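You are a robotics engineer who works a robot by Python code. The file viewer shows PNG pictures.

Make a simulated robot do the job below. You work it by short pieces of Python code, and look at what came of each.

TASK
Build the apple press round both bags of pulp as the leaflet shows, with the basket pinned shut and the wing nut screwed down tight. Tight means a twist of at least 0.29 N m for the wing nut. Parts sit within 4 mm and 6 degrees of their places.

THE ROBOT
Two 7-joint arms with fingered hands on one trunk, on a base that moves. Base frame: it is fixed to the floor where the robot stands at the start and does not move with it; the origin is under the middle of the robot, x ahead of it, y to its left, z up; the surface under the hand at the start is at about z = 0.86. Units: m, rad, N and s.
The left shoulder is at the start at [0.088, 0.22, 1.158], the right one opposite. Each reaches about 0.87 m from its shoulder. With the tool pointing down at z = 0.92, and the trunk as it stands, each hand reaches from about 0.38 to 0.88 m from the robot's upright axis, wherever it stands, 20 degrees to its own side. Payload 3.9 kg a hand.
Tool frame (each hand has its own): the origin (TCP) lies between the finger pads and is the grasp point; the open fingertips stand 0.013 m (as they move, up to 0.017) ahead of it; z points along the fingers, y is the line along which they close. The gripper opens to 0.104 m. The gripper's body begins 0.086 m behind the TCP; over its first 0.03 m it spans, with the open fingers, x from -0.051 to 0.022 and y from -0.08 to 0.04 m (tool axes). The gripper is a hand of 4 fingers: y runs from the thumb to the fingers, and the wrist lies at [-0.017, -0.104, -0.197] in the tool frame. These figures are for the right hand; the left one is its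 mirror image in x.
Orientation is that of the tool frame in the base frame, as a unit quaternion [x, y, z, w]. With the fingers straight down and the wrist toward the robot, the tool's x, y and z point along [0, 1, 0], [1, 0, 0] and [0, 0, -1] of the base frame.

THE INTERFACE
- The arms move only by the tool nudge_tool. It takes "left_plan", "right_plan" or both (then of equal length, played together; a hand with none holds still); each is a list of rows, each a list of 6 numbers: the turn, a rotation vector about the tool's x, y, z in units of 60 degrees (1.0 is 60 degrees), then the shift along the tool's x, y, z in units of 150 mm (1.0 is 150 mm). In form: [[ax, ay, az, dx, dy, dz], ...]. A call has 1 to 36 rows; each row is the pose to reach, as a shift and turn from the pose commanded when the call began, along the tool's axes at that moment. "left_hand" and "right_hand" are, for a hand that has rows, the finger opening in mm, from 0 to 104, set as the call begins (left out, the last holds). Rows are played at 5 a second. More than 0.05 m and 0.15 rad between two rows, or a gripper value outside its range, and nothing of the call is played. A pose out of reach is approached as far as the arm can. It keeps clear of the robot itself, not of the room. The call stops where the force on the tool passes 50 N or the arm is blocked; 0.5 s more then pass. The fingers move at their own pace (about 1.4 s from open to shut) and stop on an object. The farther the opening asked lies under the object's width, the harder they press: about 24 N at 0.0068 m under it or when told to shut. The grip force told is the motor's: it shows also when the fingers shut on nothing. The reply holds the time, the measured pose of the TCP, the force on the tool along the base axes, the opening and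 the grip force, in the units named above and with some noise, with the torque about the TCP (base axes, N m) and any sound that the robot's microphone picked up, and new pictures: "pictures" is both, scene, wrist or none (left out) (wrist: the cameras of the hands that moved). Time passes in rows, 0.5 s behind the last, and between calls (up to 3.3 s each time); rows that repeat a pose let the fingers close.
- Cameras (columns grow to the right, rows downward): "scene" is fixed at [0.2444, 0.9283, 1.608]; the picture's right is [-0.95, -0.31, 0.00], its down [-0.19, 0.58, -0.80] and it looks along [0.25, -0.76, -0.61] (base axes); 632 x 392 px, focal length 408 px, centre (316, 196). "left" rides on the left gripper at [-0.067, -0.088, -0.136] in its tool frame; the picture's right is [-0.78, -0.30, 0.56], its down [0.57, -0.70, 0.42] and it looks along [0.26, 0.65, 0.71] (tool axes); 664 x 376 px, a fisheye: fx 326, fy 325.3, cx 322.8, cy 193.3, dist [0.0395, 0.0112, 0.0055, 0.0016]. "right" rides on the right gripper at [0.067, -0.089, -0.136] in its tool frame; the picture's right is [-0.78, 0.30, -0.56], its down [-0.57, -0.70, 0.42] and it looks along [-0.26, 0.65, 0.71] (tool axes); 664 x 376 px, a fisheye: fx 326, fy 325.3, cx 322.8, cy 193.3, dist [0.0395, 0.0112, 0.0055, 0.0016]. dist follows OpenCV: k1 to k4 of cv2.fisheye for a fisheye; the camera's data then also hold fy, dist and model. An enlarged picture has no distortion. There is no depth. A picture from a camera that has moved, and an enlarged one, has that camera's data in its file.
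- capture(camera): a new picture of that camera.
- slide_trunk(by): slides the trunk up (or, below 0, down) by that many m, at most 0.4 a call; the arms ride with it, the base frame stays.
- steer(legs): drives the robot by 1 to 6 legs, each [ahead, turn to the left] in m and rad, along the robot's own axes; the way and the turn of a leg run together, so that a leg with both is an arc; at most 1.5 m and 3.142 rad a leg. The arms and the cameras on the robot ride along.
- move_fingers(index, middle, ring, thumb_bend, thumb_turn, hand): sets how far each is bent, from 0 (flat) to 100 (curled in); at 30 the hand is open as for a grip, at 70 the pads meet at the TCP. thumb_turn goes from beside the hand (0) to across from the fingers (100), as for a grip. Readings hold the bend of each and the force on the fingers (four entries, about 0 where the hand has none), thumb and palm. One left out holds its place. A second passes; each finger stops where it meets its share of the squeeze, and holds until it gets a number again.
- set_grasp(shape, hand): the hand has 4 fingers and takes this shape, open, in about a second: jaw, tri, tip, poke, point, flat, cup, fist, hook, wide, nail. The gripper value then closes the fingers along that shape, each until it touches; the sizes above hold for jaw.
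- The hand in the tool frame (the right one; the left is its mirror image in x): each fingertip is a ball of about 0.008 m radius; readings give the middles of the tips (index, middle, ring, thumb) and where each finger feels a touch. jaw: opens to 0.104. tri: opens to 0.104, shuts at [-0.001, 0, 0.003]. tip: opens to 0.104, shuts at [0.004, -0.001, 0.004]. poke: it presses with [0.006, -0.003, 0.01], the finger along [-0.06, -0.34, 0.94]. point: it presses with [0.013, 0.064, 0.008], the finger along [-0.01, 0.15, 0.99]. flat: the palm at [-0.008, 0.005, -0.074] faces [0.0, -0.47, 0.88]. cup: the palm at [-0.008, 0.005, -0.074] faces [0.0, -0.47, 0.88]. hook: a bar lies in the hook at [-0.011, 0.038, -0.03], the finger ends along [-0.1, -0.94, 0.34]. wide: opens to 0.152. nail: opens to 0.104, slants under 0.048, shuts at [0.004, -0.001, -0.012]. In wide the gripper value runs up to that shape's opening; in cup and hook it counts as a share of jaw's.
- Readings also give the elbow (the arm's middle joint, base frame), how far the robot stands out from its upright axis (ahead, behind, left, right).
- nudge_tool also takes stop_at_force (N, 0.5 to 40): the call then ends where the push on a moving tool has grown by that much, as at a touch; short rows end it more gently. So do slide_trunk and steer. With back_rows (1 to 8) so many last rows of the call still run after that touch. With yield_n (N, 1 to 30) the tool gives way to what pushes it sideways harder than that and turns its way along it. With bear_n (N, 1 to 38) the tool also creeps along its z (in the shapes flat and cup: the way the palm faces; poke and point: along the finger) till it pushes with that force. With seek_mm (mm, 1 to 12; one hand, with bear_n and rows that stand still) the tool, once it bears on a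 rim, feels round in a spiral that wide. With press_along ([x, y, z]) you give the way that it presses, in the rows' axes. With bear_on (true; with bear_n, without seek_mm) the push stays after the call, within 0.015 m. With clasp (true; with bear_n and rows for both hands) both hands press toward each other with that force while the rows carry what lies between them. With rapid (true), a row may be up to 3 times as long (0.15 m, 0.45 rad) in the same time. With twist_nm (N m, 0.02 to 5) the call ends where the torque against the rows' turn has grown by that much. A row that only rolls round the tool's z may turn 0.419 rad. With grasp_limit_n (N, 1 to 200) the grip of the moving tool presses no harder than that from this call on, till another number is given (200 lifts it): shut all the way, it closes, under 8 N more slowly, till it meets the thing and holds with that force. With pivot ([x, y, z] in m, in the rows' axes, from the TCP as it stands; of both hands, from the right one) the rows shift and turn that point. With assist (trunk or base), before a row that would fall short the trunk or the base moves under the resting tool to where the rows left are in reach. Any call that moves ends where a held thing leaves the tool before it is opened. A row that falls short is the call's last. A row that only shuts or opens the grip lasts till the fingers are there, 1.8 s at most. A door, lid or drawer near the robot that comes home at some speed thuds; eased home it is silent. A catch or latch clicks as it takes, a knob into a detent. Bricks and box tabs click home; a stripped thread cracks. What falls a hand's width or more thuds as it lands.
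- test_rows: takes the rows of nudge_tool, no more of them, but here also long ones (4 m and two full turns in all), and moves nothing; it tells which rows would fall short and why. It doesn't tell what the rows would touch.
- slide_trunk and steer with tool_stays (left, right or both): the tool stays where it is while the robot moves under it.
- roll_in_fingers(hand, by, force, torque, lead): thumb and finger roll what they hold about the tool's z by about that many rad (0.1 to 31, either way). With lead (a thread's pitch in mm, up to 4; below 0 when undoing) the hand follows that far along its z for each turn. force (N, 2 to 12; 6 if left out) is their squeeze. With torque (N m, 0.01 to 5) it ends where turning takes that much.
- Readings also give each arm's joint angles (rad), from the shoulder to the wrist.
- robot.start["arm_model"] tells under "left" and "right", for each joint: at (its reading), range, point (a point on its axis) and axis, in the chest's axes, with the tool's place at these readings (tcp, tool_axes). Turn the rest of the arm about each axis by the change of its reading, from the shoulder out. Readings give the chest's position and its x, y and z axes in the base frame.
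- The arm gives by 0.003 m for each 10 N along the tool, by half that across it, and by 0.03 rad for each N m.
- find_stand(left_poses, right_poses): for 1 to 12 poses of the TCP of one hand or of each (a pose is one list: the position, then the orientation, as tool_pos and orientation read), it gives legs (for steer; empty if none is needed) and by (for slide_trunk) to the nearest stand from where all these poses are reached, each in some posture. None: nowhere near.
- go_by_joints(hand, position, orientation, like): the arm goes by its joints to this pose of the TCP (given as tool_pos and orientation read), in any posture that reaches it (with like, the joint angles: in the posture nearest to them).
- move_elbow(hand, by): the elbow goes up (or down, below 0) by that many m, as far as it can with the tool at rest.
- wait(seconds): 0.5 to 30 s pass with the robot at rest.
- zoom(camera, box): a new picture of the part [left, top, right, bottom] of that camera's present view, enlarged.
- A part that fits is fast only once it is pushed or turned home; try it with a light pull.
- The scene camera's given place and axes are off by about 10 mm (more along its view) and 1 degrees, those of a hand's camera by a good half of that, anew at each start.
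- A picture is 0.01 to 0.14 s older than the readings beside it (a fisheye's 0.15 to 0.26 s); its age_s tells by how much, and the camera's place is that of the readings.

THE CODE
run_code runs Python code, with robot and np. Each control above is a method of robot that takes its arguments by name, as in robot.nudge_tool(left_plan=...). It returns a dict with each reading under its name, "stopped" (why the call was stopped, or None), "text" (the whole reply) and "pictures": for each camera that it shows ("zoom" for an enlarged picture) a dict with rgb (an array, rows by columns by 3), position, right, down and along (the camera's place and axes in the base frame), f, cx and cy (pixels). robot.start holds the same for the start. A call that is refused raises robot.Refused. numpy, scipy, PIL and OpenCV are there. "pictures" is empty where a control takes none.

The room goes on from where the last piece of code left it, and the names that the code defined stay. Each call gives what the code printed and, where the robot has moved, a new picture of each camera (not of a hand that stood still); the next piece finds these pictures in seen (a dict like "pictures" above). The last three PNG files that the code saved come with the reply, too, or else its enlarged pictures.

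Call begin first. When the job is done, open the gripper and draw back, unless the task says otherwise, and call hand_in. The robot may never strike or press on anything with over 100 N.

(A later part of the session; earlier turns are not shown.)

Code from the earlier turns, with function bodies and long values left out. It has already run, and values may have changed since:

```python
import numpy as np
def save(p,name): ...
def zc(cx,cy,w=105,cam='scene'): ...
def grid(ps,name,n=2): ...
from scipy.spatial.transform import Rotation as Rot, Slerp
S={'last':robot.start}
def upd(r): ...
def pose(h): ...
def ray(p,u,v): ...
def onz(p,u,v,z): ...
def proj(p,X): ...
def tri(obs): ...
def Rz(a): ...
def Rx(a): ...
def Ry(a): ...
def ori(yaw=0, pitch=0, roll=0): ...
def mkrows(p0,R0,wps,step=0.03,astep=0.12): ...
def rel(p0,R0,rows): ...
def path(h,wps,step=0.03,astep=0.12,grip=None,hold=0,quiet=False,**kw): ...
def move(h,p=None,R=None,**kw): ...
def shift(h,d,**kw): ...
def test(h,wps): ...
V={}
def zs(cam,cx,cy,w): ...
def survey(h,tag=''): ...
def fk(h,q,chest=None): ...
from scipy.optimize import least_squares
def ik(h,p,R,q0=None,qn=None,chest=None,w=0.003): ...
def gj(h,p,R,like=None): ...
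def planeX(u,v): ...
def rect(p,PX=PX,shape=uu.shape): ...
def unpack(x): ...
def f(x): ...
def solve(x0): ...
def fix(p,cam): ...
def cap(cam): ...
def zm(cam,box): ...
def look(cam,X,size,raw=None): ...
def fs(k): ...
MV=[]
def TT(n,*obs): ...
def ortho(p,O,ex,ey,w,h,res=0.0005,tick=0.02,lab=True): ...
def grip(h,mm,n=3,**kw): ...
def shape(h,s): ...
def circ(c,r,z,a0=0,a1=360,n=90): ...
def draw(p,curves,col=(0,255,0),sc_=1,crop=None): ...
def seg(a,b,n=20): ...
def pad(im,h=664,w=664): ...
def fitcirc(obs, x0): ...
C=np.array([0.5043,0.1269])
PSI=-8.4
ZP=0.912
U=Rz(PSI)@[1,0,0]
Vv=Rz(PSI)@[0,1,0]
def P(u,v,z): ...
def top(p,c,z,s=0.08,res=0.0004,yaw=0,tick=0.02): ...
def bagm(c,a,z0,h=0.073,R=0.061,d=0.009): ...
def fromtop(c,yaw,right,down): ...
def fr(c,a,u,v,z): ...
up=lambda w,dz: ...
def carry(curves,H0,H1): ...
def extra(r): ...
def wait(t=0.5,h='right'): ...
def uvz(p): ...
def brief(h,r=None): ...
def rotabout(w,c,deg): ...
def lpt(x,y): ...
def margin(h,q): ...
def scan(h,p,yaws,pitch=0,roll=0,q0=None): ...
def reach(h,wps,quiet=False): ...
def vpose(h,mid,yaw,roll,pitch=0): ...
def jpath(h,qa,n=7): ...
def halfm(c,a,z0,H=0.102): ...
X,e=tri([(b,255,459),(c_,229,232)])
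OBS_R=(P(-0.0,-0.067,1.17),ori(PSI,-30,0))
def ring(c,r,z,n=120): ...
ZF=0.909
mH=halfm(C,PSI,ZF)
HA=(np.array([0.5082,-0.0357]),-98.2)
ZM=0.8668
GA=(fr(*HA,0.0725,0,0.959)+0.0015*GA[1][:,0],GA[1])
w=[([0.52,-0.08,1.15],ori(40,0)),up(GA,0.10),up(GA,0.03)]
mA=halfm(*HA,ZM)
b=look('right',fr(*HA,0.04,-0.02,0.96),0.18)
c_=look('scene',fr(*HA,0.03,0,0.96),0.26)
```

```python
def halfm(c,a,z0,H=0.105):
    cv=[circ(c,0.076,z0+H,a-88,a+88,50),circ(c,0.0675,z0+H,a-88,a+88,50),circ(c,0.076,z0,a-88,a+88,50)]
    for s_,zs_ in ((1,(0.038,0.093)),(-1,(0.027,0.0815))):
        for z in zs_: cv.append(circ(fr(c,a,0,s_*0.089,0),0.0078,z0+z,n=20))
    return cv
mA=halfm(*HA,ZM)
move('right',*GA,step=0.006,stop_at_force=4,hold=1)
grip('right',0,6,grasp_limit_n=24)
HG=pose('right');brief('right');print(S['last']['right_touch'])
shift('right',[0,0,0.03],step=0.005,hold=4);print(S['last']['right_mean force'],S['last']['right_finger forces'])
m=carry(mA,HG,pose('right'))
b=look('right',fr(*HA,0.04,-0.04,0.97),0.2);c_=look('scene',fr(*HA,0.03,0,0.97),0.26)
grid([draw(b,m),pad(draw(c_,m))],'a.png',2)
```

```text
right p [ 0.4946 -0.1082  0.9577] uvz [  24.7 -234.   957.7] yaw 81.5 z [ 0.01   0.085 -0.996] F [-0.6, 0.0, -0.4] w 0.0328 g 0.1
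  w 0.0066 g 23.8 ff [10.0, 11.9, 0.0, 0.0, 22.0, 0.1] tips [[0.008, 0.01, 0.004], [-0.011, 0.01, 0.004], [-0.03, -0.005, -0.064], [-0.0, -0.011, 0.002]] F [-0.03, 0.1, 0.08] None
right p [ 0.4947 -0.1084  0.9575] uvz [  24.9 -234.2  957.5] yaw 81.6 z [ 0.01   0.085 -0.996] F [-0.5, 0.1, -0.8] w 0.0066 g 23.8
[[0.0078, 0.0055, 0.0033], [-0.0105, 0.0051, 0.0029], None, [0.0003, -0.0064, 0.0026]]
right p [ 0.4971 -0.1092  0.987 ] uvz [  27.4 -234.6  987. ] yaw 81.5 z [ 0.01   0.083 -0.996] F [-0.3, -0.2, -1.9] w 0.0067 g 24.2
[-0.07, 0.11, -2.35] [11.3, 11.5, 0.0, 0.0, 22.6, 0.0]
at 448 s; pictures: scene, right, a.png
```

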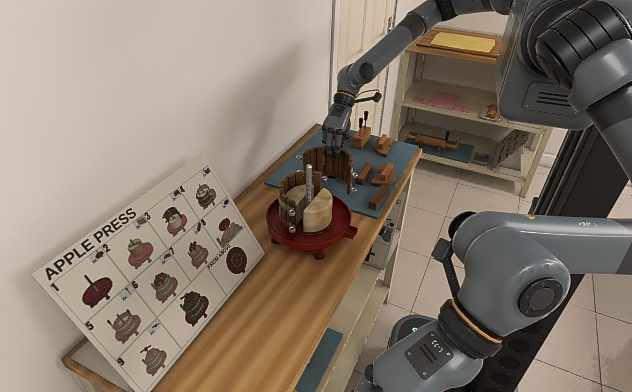

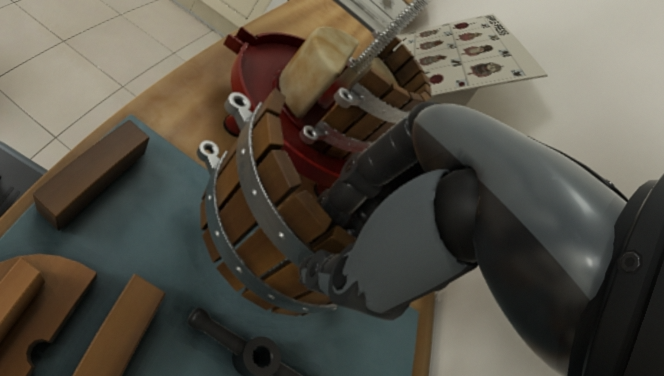

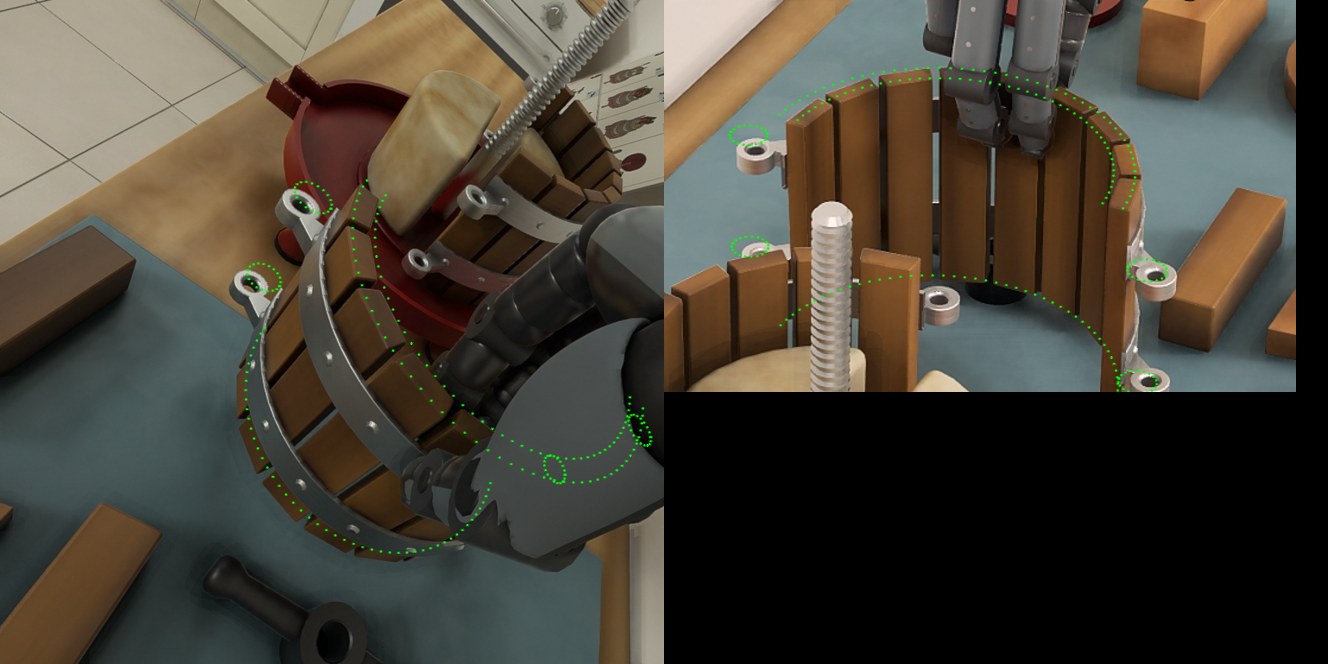

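```python
RA=ori(PSI,5,0)
w=[(GA[0]+[0,-0.02,0.17],GA[1]),([0.45,-0.06,1.14],ori(35,5)),([0.385,0.04,1.13],ori(5,5)),(P(-0.115,0,1.12),RA)]
if reach('right',w+[(P(-0.0945,0,1.0),RA),(P(-0.0725,0,1.0),RA)]):
    path('right',w,step=0.02,astep=0.08)
    move('right',P(-0.105,0,1.04),RA,step=0.01,stop_at_force=3,hold=2)
m=carry(mA,HG,pose('right'))
b=look('right',P(-0.03,0.05,1.0),0.2);c_=look('scene',P(-0.03,0,0.99),0.32)
grid([draw(b,m),pad(draw(c_,m))],'a.png',2);print(S['last']['right_joint angles'])
```

```text
every row is in reach
right p [0.3887 0.1441 1.1209] uvz [-116.9    0.1 1120.9] yaw -8.2 z [ 0.086 -0.01  -0.996] F [0.1, -0.7, -3.1] w 0.0059 g 24.1
right p [0.401  0.1427 1.04  ] uvz [-104.5    0.5 1040. ] yaw -8.7 z [ 0.084 -0.012 -0.996] F [0.3, 0.0, -2.1] w 0.006 g 24.2
[0.773, 0.124, -1.538, 1.721, 0.044, -1.772, 1.866]
at 458 s; pictures: scene, right, a.png
```

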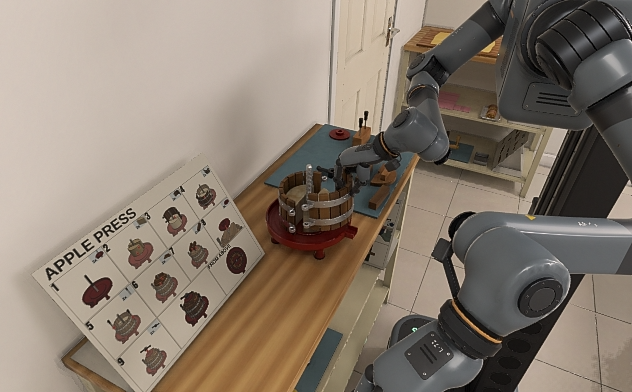

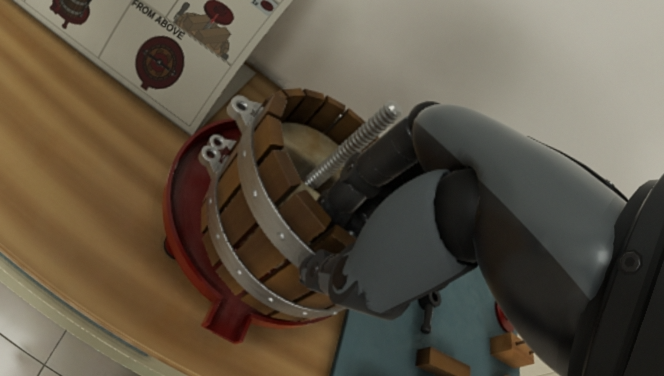

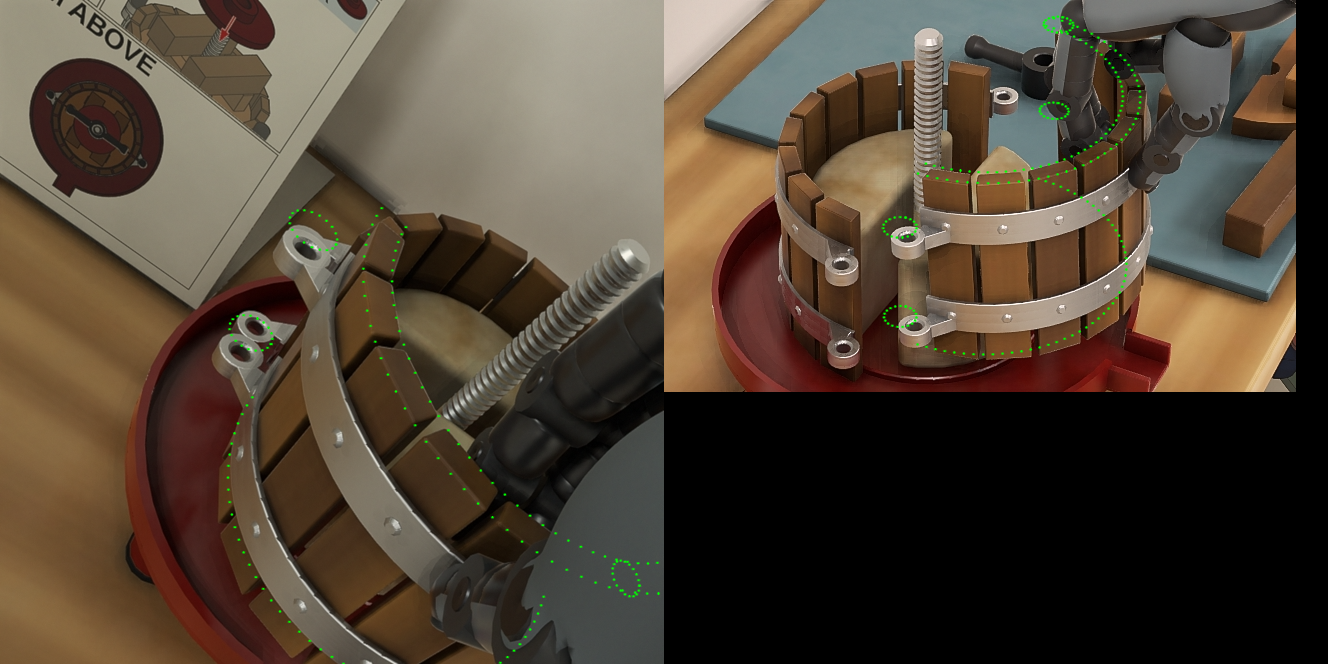

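```python
def fithalf(obs,c0,a0,z0,free=True):
    # obs: (pic,key,u,v); keys: 'Ru','Rl' low eyes ; 'Lu','Ll' high eyes ; ('u'|'l',deg) rivets
    def model(k,x):
        if isinstance(k,str): return np.array({'Ru':(0,-.089,.0815),'Rl':(0,-.089,.027),'Lu':(0,.089,.093),'Ll':(0,.089,.038)}[k])
        a=np.radians(k[1]);return np.array([x[6]*np.cos(a),x[6]*np.sin(a),x[7] if k[0]=='u' else x[7]-0.0545])
    def TR(x): return np.array([c0[0],c0[1],z0])+x[:3],Rot.from_rotvec(x[3:6]).as_matrix()@Rz(a0)
    def f(x):
        t,R=TR(x);o=[]
        for p,k,u,v in obs:
            O,d=ray(p,u,v);X=t+R@model(k,x)-O;o+=list((X-d*(X@d))*1000)
        return np.r_[o,(x[6]-0.0795)*500,(x[7]-0.084)*500]
    s=least_squares(f,[0,0,0,0,0,0,0.0795,0.084],x_scale=0.001);print('res',np.abs(s.fun).max().round(2),'origin uvz',uvz(TR(s.x)[0])*1000,'rot(u,v,z)deg',np.degrees(Rz(-PSI)@s.x[3:6]),s.x[6:]);return TR(s.x)
ob=[(c_,'Ru',243,236),(c_,'Rl',250,326),(b,'Ru',304,245),(b,'Rl',238,349)]
for k,(u,v) in zip([('u',-60),('u',-40),('u',-20),('l',-60),('l',-40),('l',-20)],[(1003,230),(1059,219),(1106,200),(1007,317),(1062,308),(1107,287)]): ob.append((c_,k,u-664,v))
for k,(u,v) in zip([('u',-60),('u',-40),('u',-20),('l',-60),('l',-40),('l',-20)],[(315,353),(338,437),(395,526),(241,453),(256,528),(300,605)]): ob.append((b,k,u,v))
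tA,RAo=fithalf(ob,P(-0.03,0,0),PSI+180,0.95)
HF=pose('right')
X,e=tri([(b,253,324),(c_,177,263)]);print('back left upper eye',uvz(X),e)
```

```text
res 0.76 origin uvz [-39.8993  -3.5675 946.1748] rot(u,v,z)deg [-0.4826  3.3243 -0.4186] [0.078  0.0832]
back left upper eye [-0.0084  0.0852  0.9815] [0.0173 0.0173]
at 458 s; pictures: none, as the robot has not moved
```

```python
def handfor(t,R,tobj,Robj,H):
    Q=R@Robj.T;return (t+Q@(H[0]-tobj),Q@H[1])
RT=Rz(PSI+180-0.3)
hA=lambda u,dz,v=0.0002: handfor(P(u,v,ZF+dz),RT,tA,RAo,HF)
move('right',*hA(-0.024,0.03),step=0.005,astep=0.02,stop_at_force=3,hold=1)
move('right',*hA(-0.022,0.005),step=0.004,stop_at_force=3,hold=2)
m=halfm(P(-0.022,0,0),PSI+180,ZF+0.005)
b=look('right',P(-0.02,0.05,0.97),0.2);c_=look('scene',P(-0.02,0,0.965),0.27)
grid([draw(b,m),pad(draw(c_,m))],'a.png',2);print(S['last']['right_joint angles'])
```

```text
right p [0.4121 0.1459 1.028 ] uvz [ -94.     5.3 1028. ] yaw -8.2 z [ 0.146 -0.011 -0.989] F [0.0, 0.9, -2.5] w 0.006 g 24.5
right p [0.4114 0.1413 1.0015] uvz [ -94.     0.7 1001.5] yaw -8.7 z [ 0.142 -0.012 -0.99 ] F [-0.6, -0.7, -2.3] w 0.006 g 24.2
[0.766, 0.117, -1.611, 1.604, -0.016, -1.676, 1.932]
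at 462 s; pictures: scene, right, a.png
```

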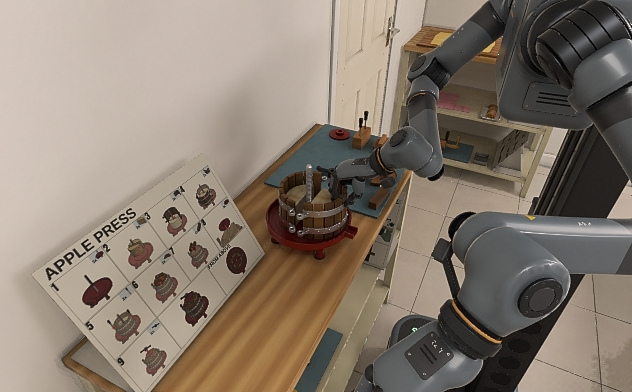

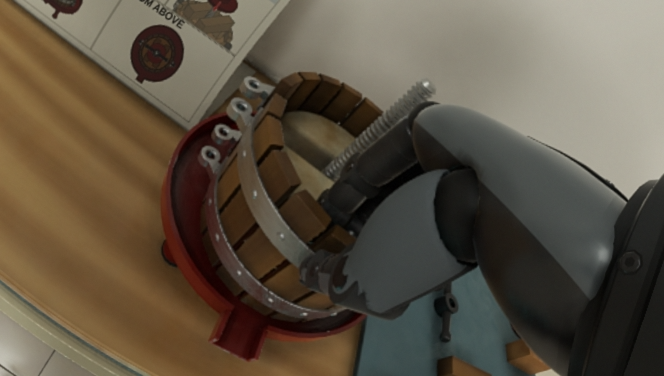

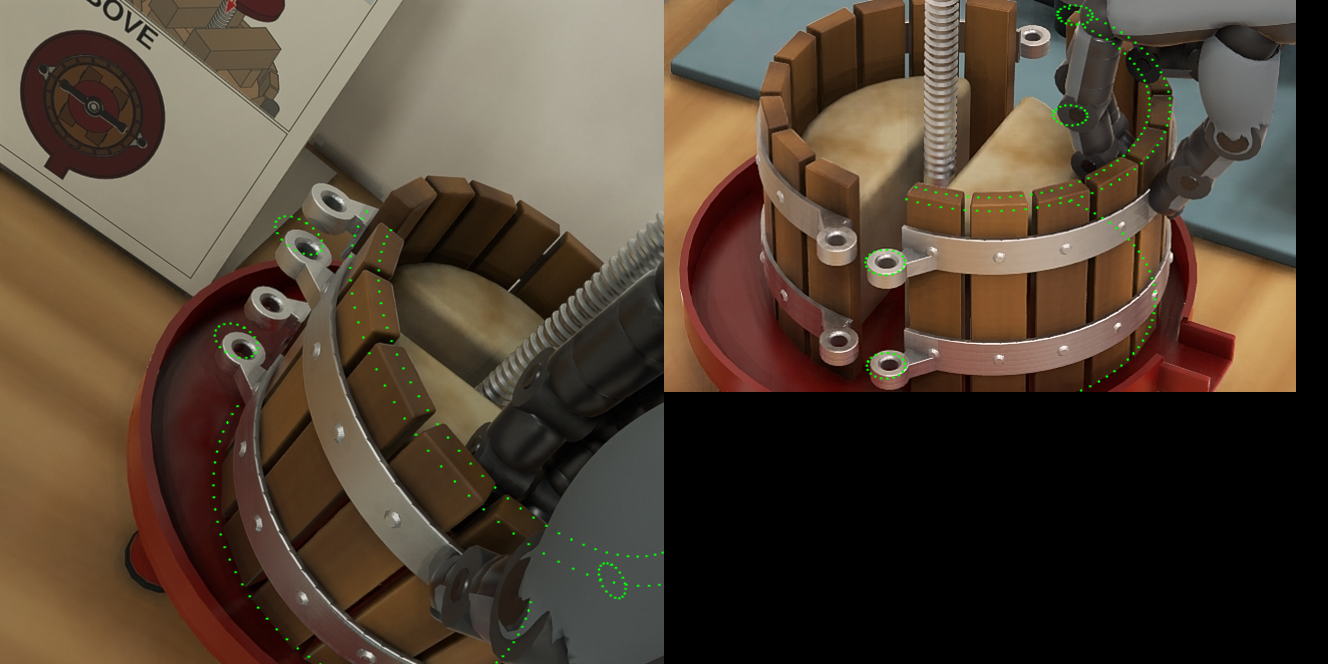

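```python
for n,h_,s_ in [('back up',(331,200),(173,239)),('back lo',(270,302),(175,340)),('front up',(305,245),(222,263)),('front lo',(242,348),(225,364))]:
    X,e=tri([(b,*h_),(c_,*s_)]);print(n,(uvz(X)*1000).round(1),e.round(4))
shift('right',[0,0,-0.009],step=0.0008,stop_at_force=3)
print(wait(),S['last']['right_ft_torque'])
b=look('right',P(-0.01,0.085,0.97),0.12);c_=look('scene',P(-0.02,0,0.965),0.27)
grid([b['rgb'],pad(c_['rgb'])],'a.png',2)
```

```text
back up [ -0.6  89.2 999.4] [0. 0.]
back lo [ -0.2  89.  946.2] [0.0002 0.0002]
front up [-20.9  86.3 992.9] [0.0001 0.0001]
front lo [-21.9  86.1 939.4] [0.0001 0.0001]
right p [0.4126 0.1425 0.9998] uvz [-93.    2.  999.8] yaw -8.7 z [ 0.14  -0.014 -0.99 ] F [0.3, 0.2, -1.1] w 0.006 g 23.4
   >> stopped in row 11 (right hand): the force on the tool changed by as much as was asked; the commanded pose now lies on the row's line, as far along as the tool got
[-0.22  0.16 -1.79] [-0.01, 0.02, 0.0]
at 465 s; pictures: scene, right, a.png
```

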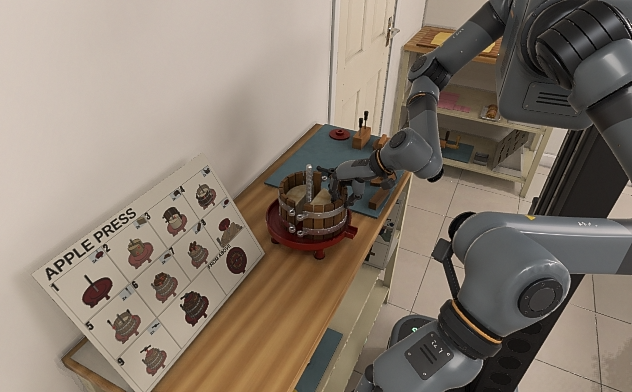

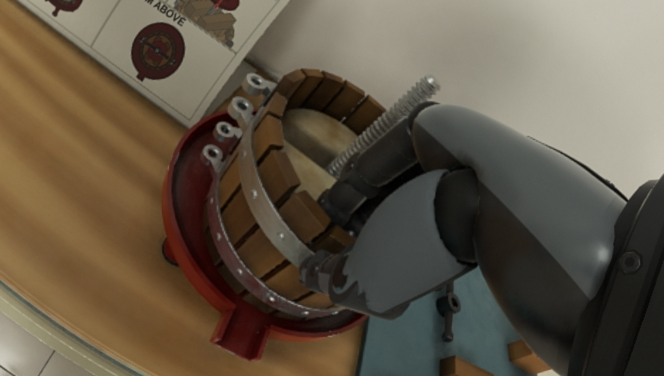

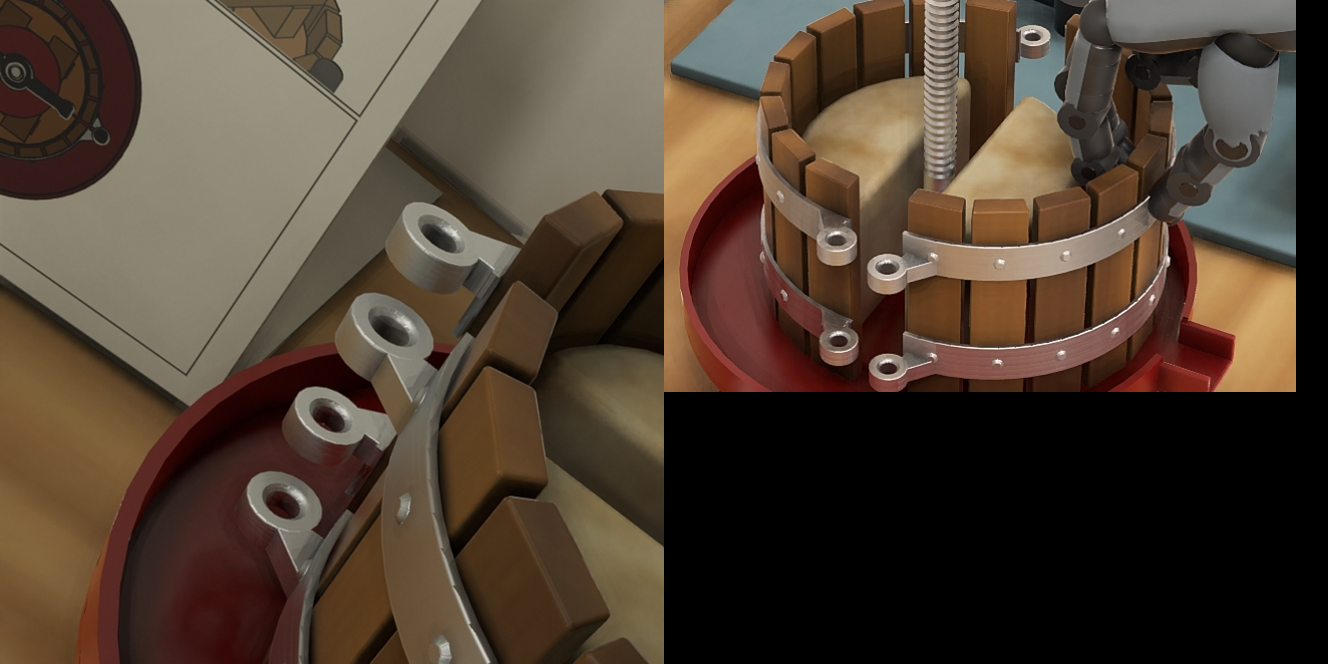

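```python
shift('right',0.0028*Vv,step=0.001,hold=1,quiet=True)
shift('right',[0,0,-0.0008],hold=3);print(S['last']['right_mean force'],S['last']['right_ft_torque'])
b=look('right',P(-0.035,0.06,0.97),0.17);c_=look('scene',P(-0.02,0.02,0.96),0.22)
grid([b['rgb'],pad(c_['rgb'])],'a.png',2)
```

```text
right p [0.4135 0.1441 0.9988] uvz [-92.3   3.8 998.8] yaw -8.6 z [ 0.144 -0.011 -0.99 ] F [0.6, -0.1, -1.6] w 0.006 g 23.7
[-0.27, -0.43, -0.77] [-0.01, 0.04, -0.01]
at 467 s; pictures: scene, a.png
```

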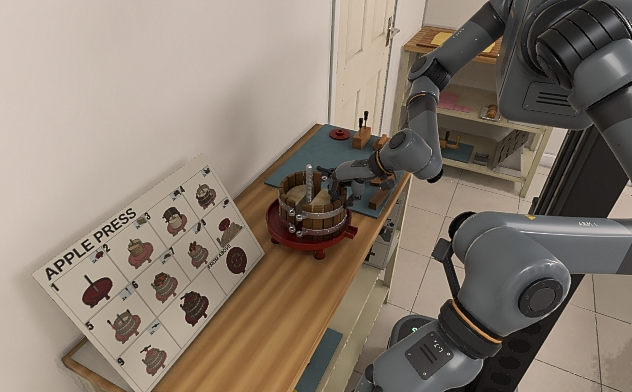

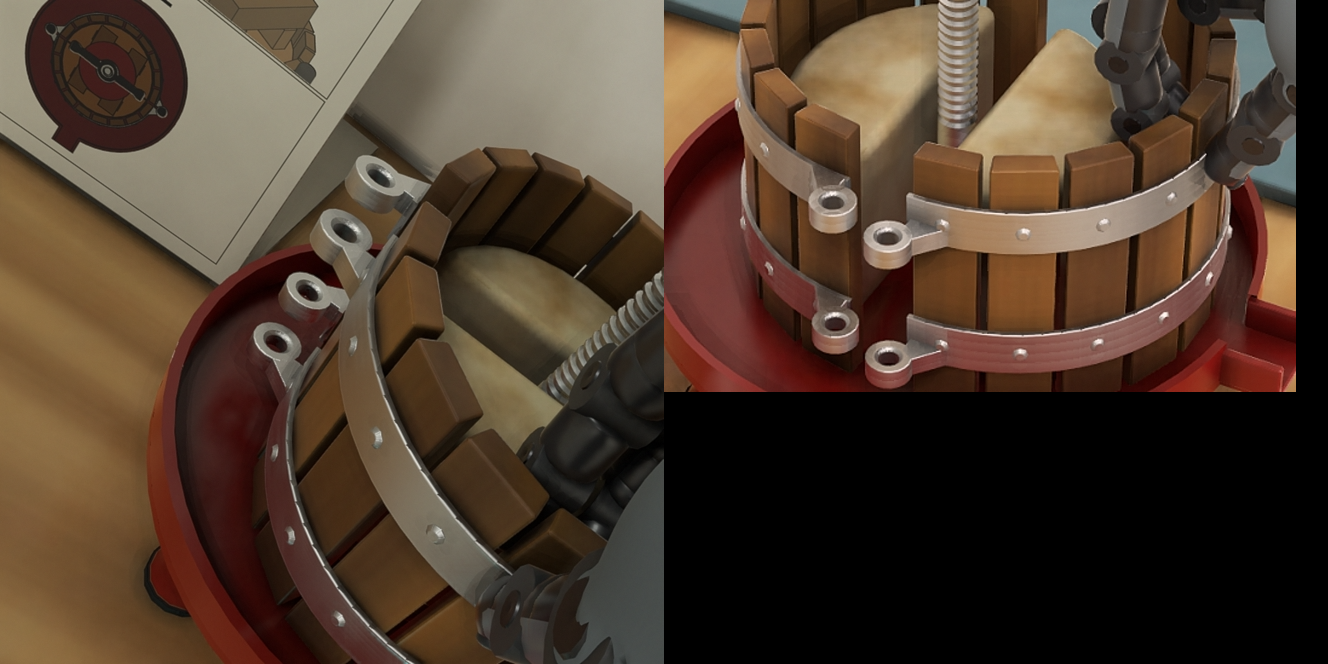

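```python
for n,h_,s_ in [('back up',(378,176),(169,201)),('back lo',(308,292),(171,323)),('front up',(343,231),(223,237)),('front lo',(277,342),(223,356))]:
    X,e=tri([(b,*h_),(c_,*s_)]);print(n,(uvz(X)*1000).round(1),e.round(4))
ob=[(c_,'Ru',223,237),(c_,'Rl',223,356),(b,'Ru',343,231),(b,'Rl',277,342)]
for k,(u,v) in zip([('u',-60),('u',-40),('u',-20),('l',-60),('l',-40),('l',-20),('l',0)],[(1023,234),(1103,224),(1172,198),(1021,354),(1098,343),(1164,317),(1210,278)]): ob.append((c_,k,u-664,v))
for k,(u,v) in zip([('u',-60),('u',-40),('u',-20),('l',-60),('l',-40),('l',-20)],[(352,344),(377,436),(436,534),(274,452),(290,535),(339,620)]): ob.append((b,k,u,v))
tA,RAo=fithalf(ob,P(-0.02,0,0),PSI+180,0.909)
```

```text
back up [ -0.2  88.5 998.5] [0.0001 0.0001]
back lo [  0.4  88.1 944.7] [0.0001 0.0001]
front up [-19.2  86.4 988.7] [0.0003 0.0003]
front lo [-18.5  85.8 935.4] [0.0003 0.0003]
res 0.59 origin uvz [-20.4064  -3.9352 908.69  ] rot(u,v,z)deg [-0.6818 -0.7641 -1.4017] [0.0787 0.0837]
at 467 s; pictures: none, as the robot has not moved
```

```python
OBS_L=(P(0.02,0.07,1.15),ori(PSI,-28,0))
w=[([0.40,0.50,1.2],ori(10,-10)),(OBS_L[0]+[0,0.08,0.03],OBS_L[1]),OBS_L]
if reach('left',w): path('left',w,hold=2)
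print(S['last']['left_joint angles'],S['last']['left_elbow'])
def eyes(cam='left',z=0.995,s=0.03):
    raw=cap(cam);o=[];pp=[]
    for sg in (1,-1):
        p=look(cam,P(-0.005,sg*0.089,z-0.01),0.085,raw);pp.append(p)
        o.append(top(p,P(0,sg*0.089,0)[:2],z,s=s,res=0.00012,yaw=PSI,tick=0.005))
    print('cam',uvz(raw['position']));return o,pp
o,pp=eyes();grid(o,'a.png')
```

```text
every row is in reach
left p [0.5323 0.1935 1.1506] uvz [  18.    70.  1150.6] yaw -8.6 z [-0.468  0.073 -0.881] F [0.2, -0.2, 0.2] w 0.1028 g 0.1
[0.653, 0.857, -0.628, 1.902, 1.002, -1.7, 0.709] [0.2545, 0.4096, 1.298]
cam [ 0.0017 -0.0016  1.318 ]
at 472 s; pictures: scene, left, a.png
```

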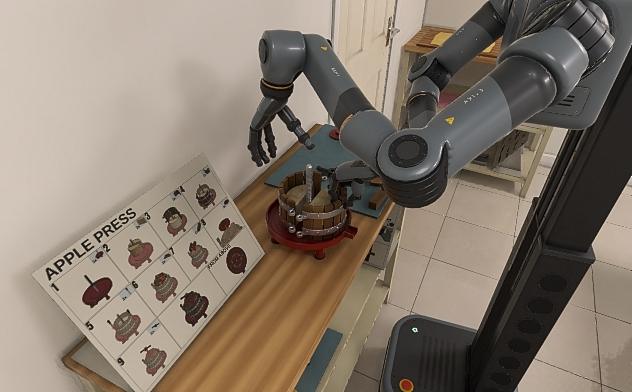

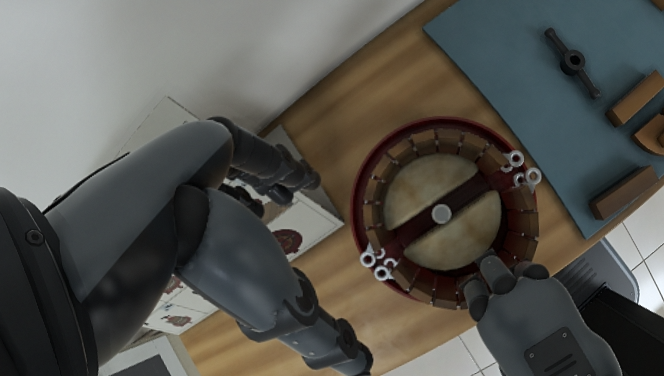

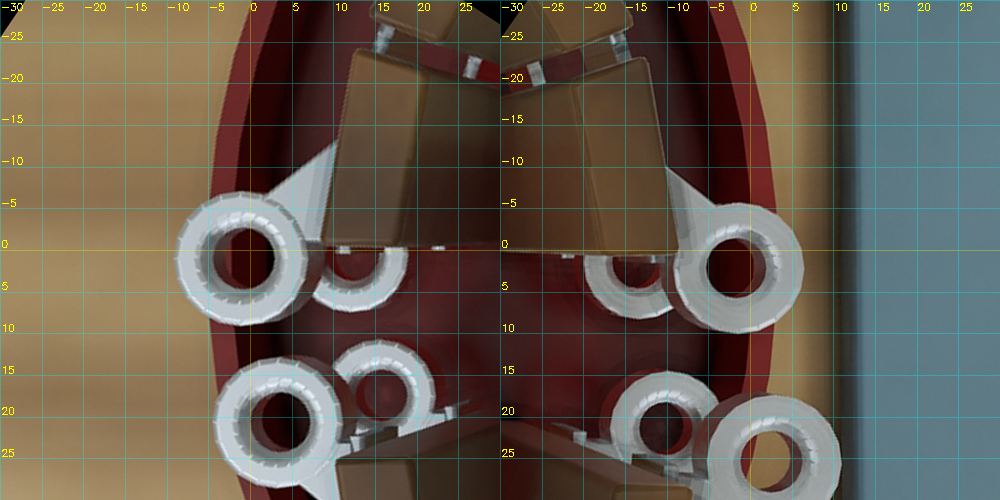

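```python
w=rotabout(pose('right'),P(-0.023,0,0),0.93)
move('right',w[0]+0.0016*Vv+0.002*U,w[1],step=0.001,astep=0.005,hold=1)
shift('right',0.014*U,step=0.001,stop_at_force=3,hold=2);print(S['last'].get('right_mean force'))
o,pp=eyes(s=0.025);grid(o,'a.png');save(look('scene',P(-0.0,0.06,0.97),0.16),'b.png')
```

```text
right p [0.416  0.1449 0.9993] uvz [-90.    4.9 999.3] yaw -8.2 z [ 0.141 -0.01  -0.99 ] F [0.3, 0.2, 0.9] w 0.006 g 23.7
right p [0.4286 0.143  0.9986] uvz [-77.2   4.9 998.6] yaw -8.2 z [ 0.141 -0.01  -0.99 ] F [-0.6, -0.4, -1.5] w 0.0064 g 23.7
[0.02, 0.2, -1.23]
cam [ 0.0025 -0.0014  1.3179]
at 476 s; pictures: scene, right, a.png, b.png
```

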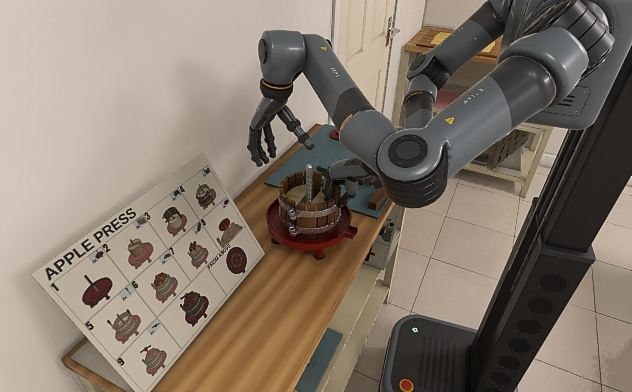

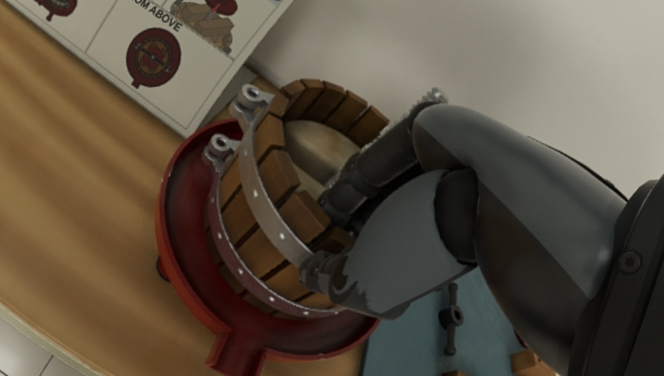

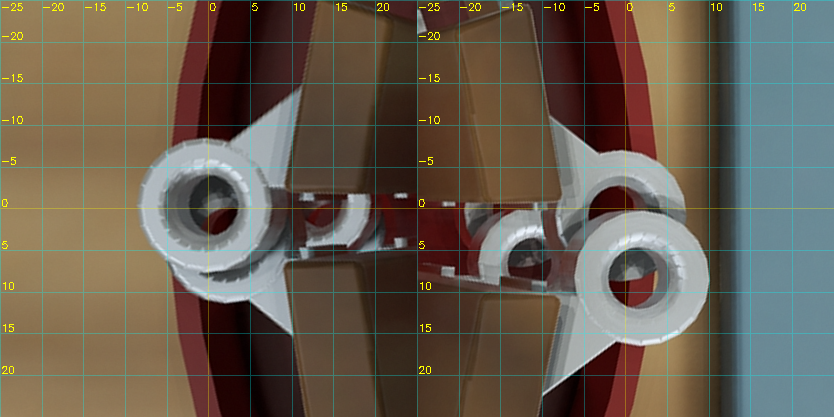

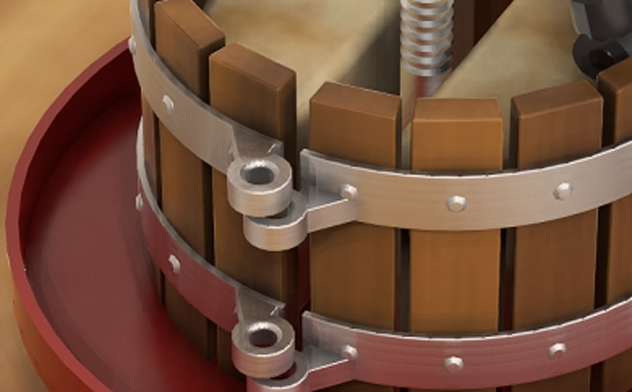

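```python
w=rotabout(pose('right'),P(-0.006,0,0),1.25)
move('right',w[0],w[1],step=0.001,astep=0.005,hold=1,quiet=True)
shift('right',0.0052*U,step=0.0007,stop_at_force=3,hold=2);print(S['last'].get('right_mean force'))
o,pp=eyes(s=0.025);grid(o,'a.png');save(look('scene',P(-0.0,0.06,0.97),0.16),'b.png')
```

```text
right p [0.4337 0.1408 0.999 ] uvz [-71.9   3.4 999. ] yaw -6.6 z [ 0.141 -0.011 -0.99 ] F [-0.7, -0.9, -0.1] w 0.0064 g 24.5
[-0.54, -0.15, 0.14]
cam [ 0.0024 -0.0016  1.3179]
at 480 s; pictures: scene, right, a.png, b.png
```

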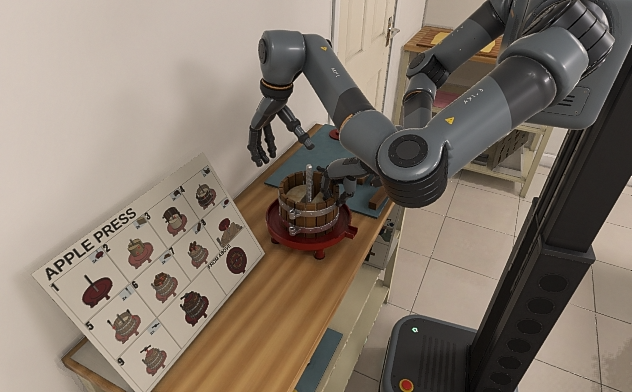

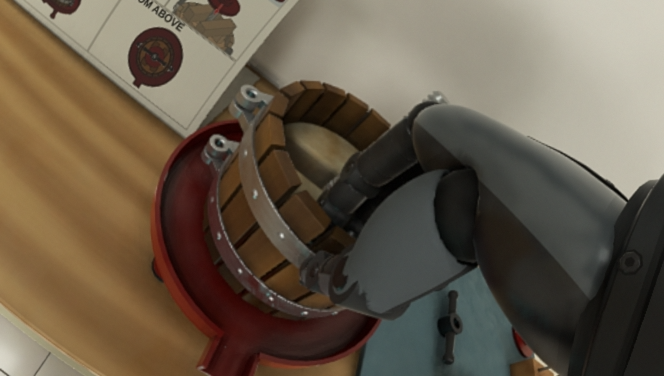

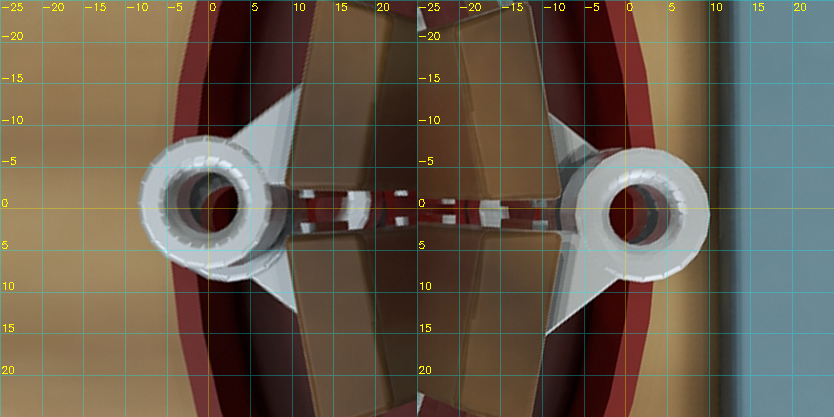

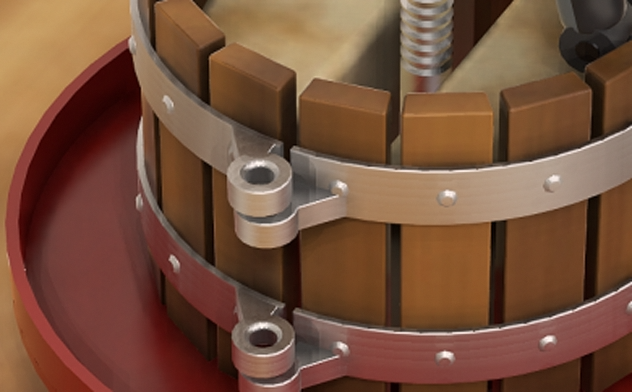

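```python
w=rotabout(pose('right'),P(0,-0.089,0),-0.42)
move('right',w[0],w[1],step=0.0004,astep=0.002,hold=3,quiet=True)
o,pp=eyes(s=0.02)
grip('right',26,5)
shift('right',[0,0,0.04],step=0.005,stop_at_force=3)
o2,pp=eyes(s=0.02);grid(o+o2,'a.png',4);save(look('scene',P(-0.0,0.06,0.96),0.18),'b.png')
```

```text
cam [ 0.0023 -0.0017  1.3179]
  w 0.0266 g 0.0 ff [0.1, 0.0, 0.0, 0.0, 0.0, 0.1] tips [[0.009, 0.021, 0.004], [-0.011, 0.021, 0.004], [-0.03, -0.006, -0.055], [-0.001, -0.023, 0.003]] F [0.05, -0.21, 0.22] None
right p [0.4345 0.1414 1.0381] uvz [ -71.2    4.1 1038.1] yaw -7.0 z [ 0.145 -0.01  -0.989] F [-0.7, 0.7, 0.7] w 0.0266 g 0.0
cam [ 0.0024 -0.0015  1.3179]
at 486 s; pictures: scene, right, a.png, b.png
```

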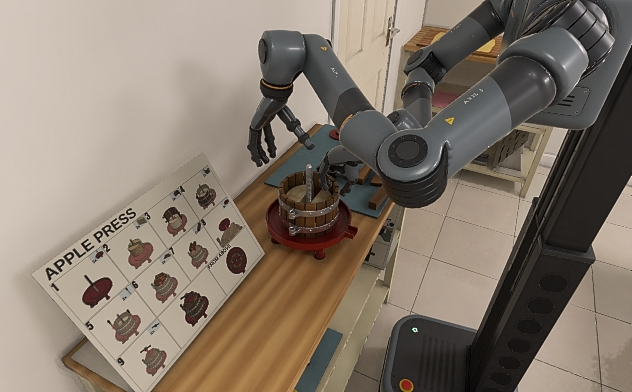

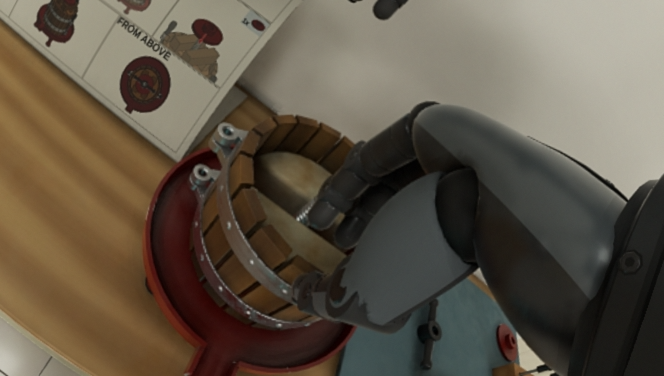

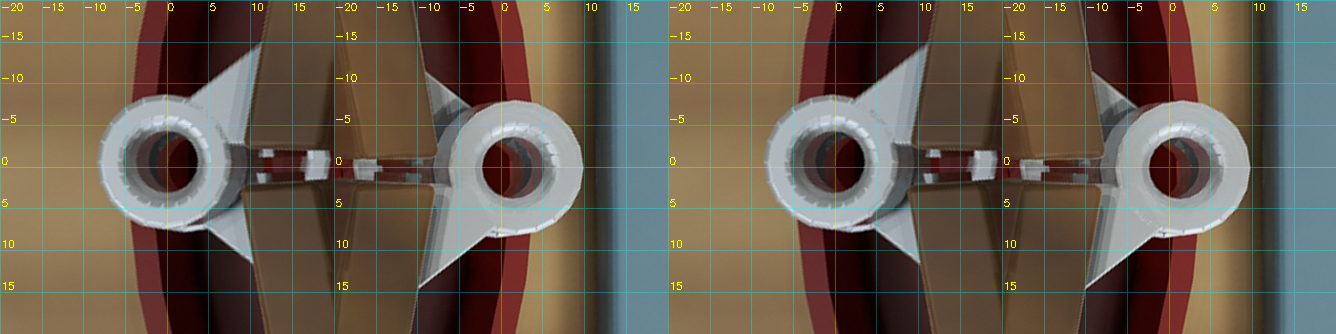

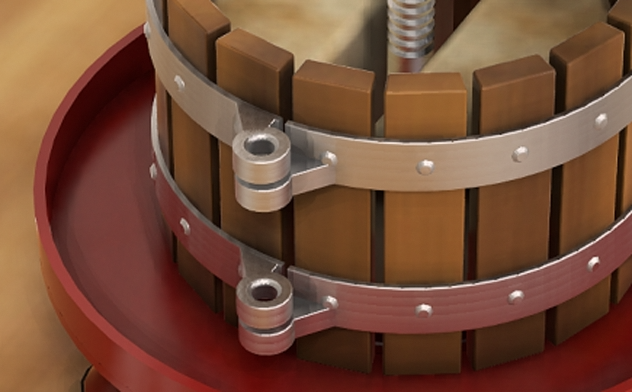

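```python
w=[(P(-0.09,-0.03,1.09),ori(0,5)),([0.45,-0.15,1.1],ori(20,5)),([0.47,-0.42,1.08],ori(40,0))]
if reach('right',w): path('right',w,hold=2)
print(S['last']['right_joint angles'])
w=(P(0.0,0.16,1.2),ori(PSI,-20,0))
if reach('left',[w]): move('left',*w)
b=look('right',[0.477,-0.39,0.94],0.14);c_=look('scene',[0.477,-0.39,0.935],0.22)
grid([b['rgb'],pad(c_['rgb'])],'a.png',2)
```

```text
every row is in reach
right p [ 0.4705 -0.4196  1.0776] uvz [  46.4 -545.6 1077.6] yaw 39.7 z [-0.005 -0.002 -1.   ] F [-0.4, -0.8, -0.1] w 0.0266 g 0.1
[0.946, 1.794, -1.501, 1.916, 2.241, -0.412, -0.867]
every row is in reach
left p [0.5293 0.2831 1.1986] uvz [   1.9  158.2 1198.6] yaw -8.2 z [-0.336  0.045 -0.941] F [-0.2, 0.4, 0.1] w 0.1028 g 0.1
at 492 s; pictures: scene, right, left, a.png
```

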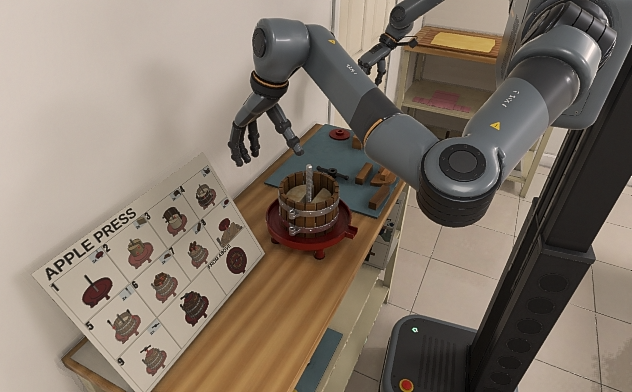

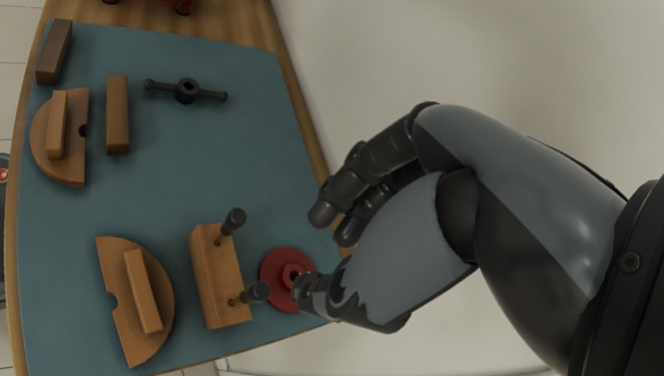

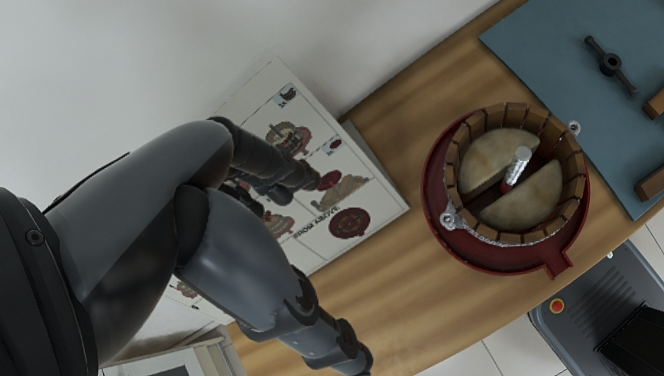

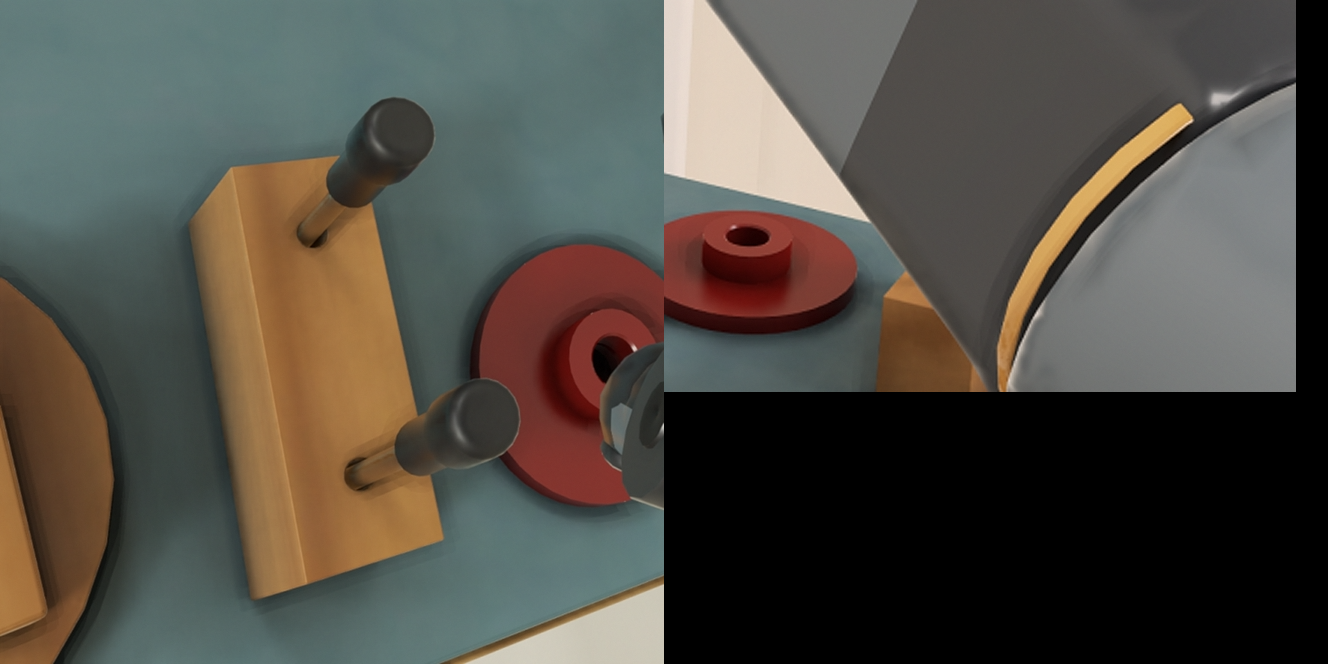

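```python
K1=TT('pin1',(b,402,127),(V['hb'],72,507),(MV[4],400,459),(MV[5],402,587),(MV[3],535,260))
K2=TT('pin2',(b,487,416),(MV[3],644,362),(MV[6],630,304),(MV[4],526,575))
H1_=TT('hole1',(b,312,233),(MV[3],527,292),(MV[4],391,495),(MV[5],432,558))
H2_=TT('hole2',(b,359,474),(MV[3],616,375),(MV[4],490,588),(MV[5],533,625))
GP=(K1+[0,0,-0.003],ori(PSI+20,0,0))
GP=(GP[0]+GP[1]@[0.001,0.002,0],GP[1])
path('right',[up(GP,0.06),up(GP,0.025)],grip=36,step=0.015,hold=2)
b=look('right',K1+[0,0,-0.005],0.1)
save(draw(b,[circ(K1,0.008,K1[2],n=24),seg(K1,H1_)]),'a.png')
```

```text
pin1 [ 0.4789 -0.3625  0.9844] [1.7 1.7 1.5 0.5 1.7]
pin2 [ 0.4742 -0.4237  0.9799] [1.6 1.8 1.1 0.8]
hole1 [ 0.4804 -0.3644  0.9121] [0.8 0.7 0.5 0.5]
hole2 [ 0.4727 -0.4239  0.9118] [1.1 0.6 1.2 0.7]
right p [ 0.4812 -0.3607  1.0092] uvz [  48.4 -485.7 1009.2] yaw 11.9 z [ 0.004  0.002 -1.   ] F [0.2, 0.5, -0.6] w 0.0361 g 0.1
Traceback (most recent call last):
  File "code86", line 10, in <module>
    save(draw(b,[circ(K1,0.008,K1[2],n=24),seg(K1,H1_)]),'a.png')
    ~~~~^^^^^^^^^^^^^^^^^^^^^^^^^^^^^^^^^^^^^^^^^^^^^^^^^^^^^^^^^
  File "code1", line 6, in save
    Image.fromarray(np.asarray(p['rgb']).astype(np.uint8)).save(name)
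                               ~^^^^^^^
IndexError: only integers, slices (`:`), ellipsis (`...`), numpy.newaxis (`None`) and integer or boolean arrays are valid indices
at 494 s; pictures: scene, right, 689_zoom.png
```

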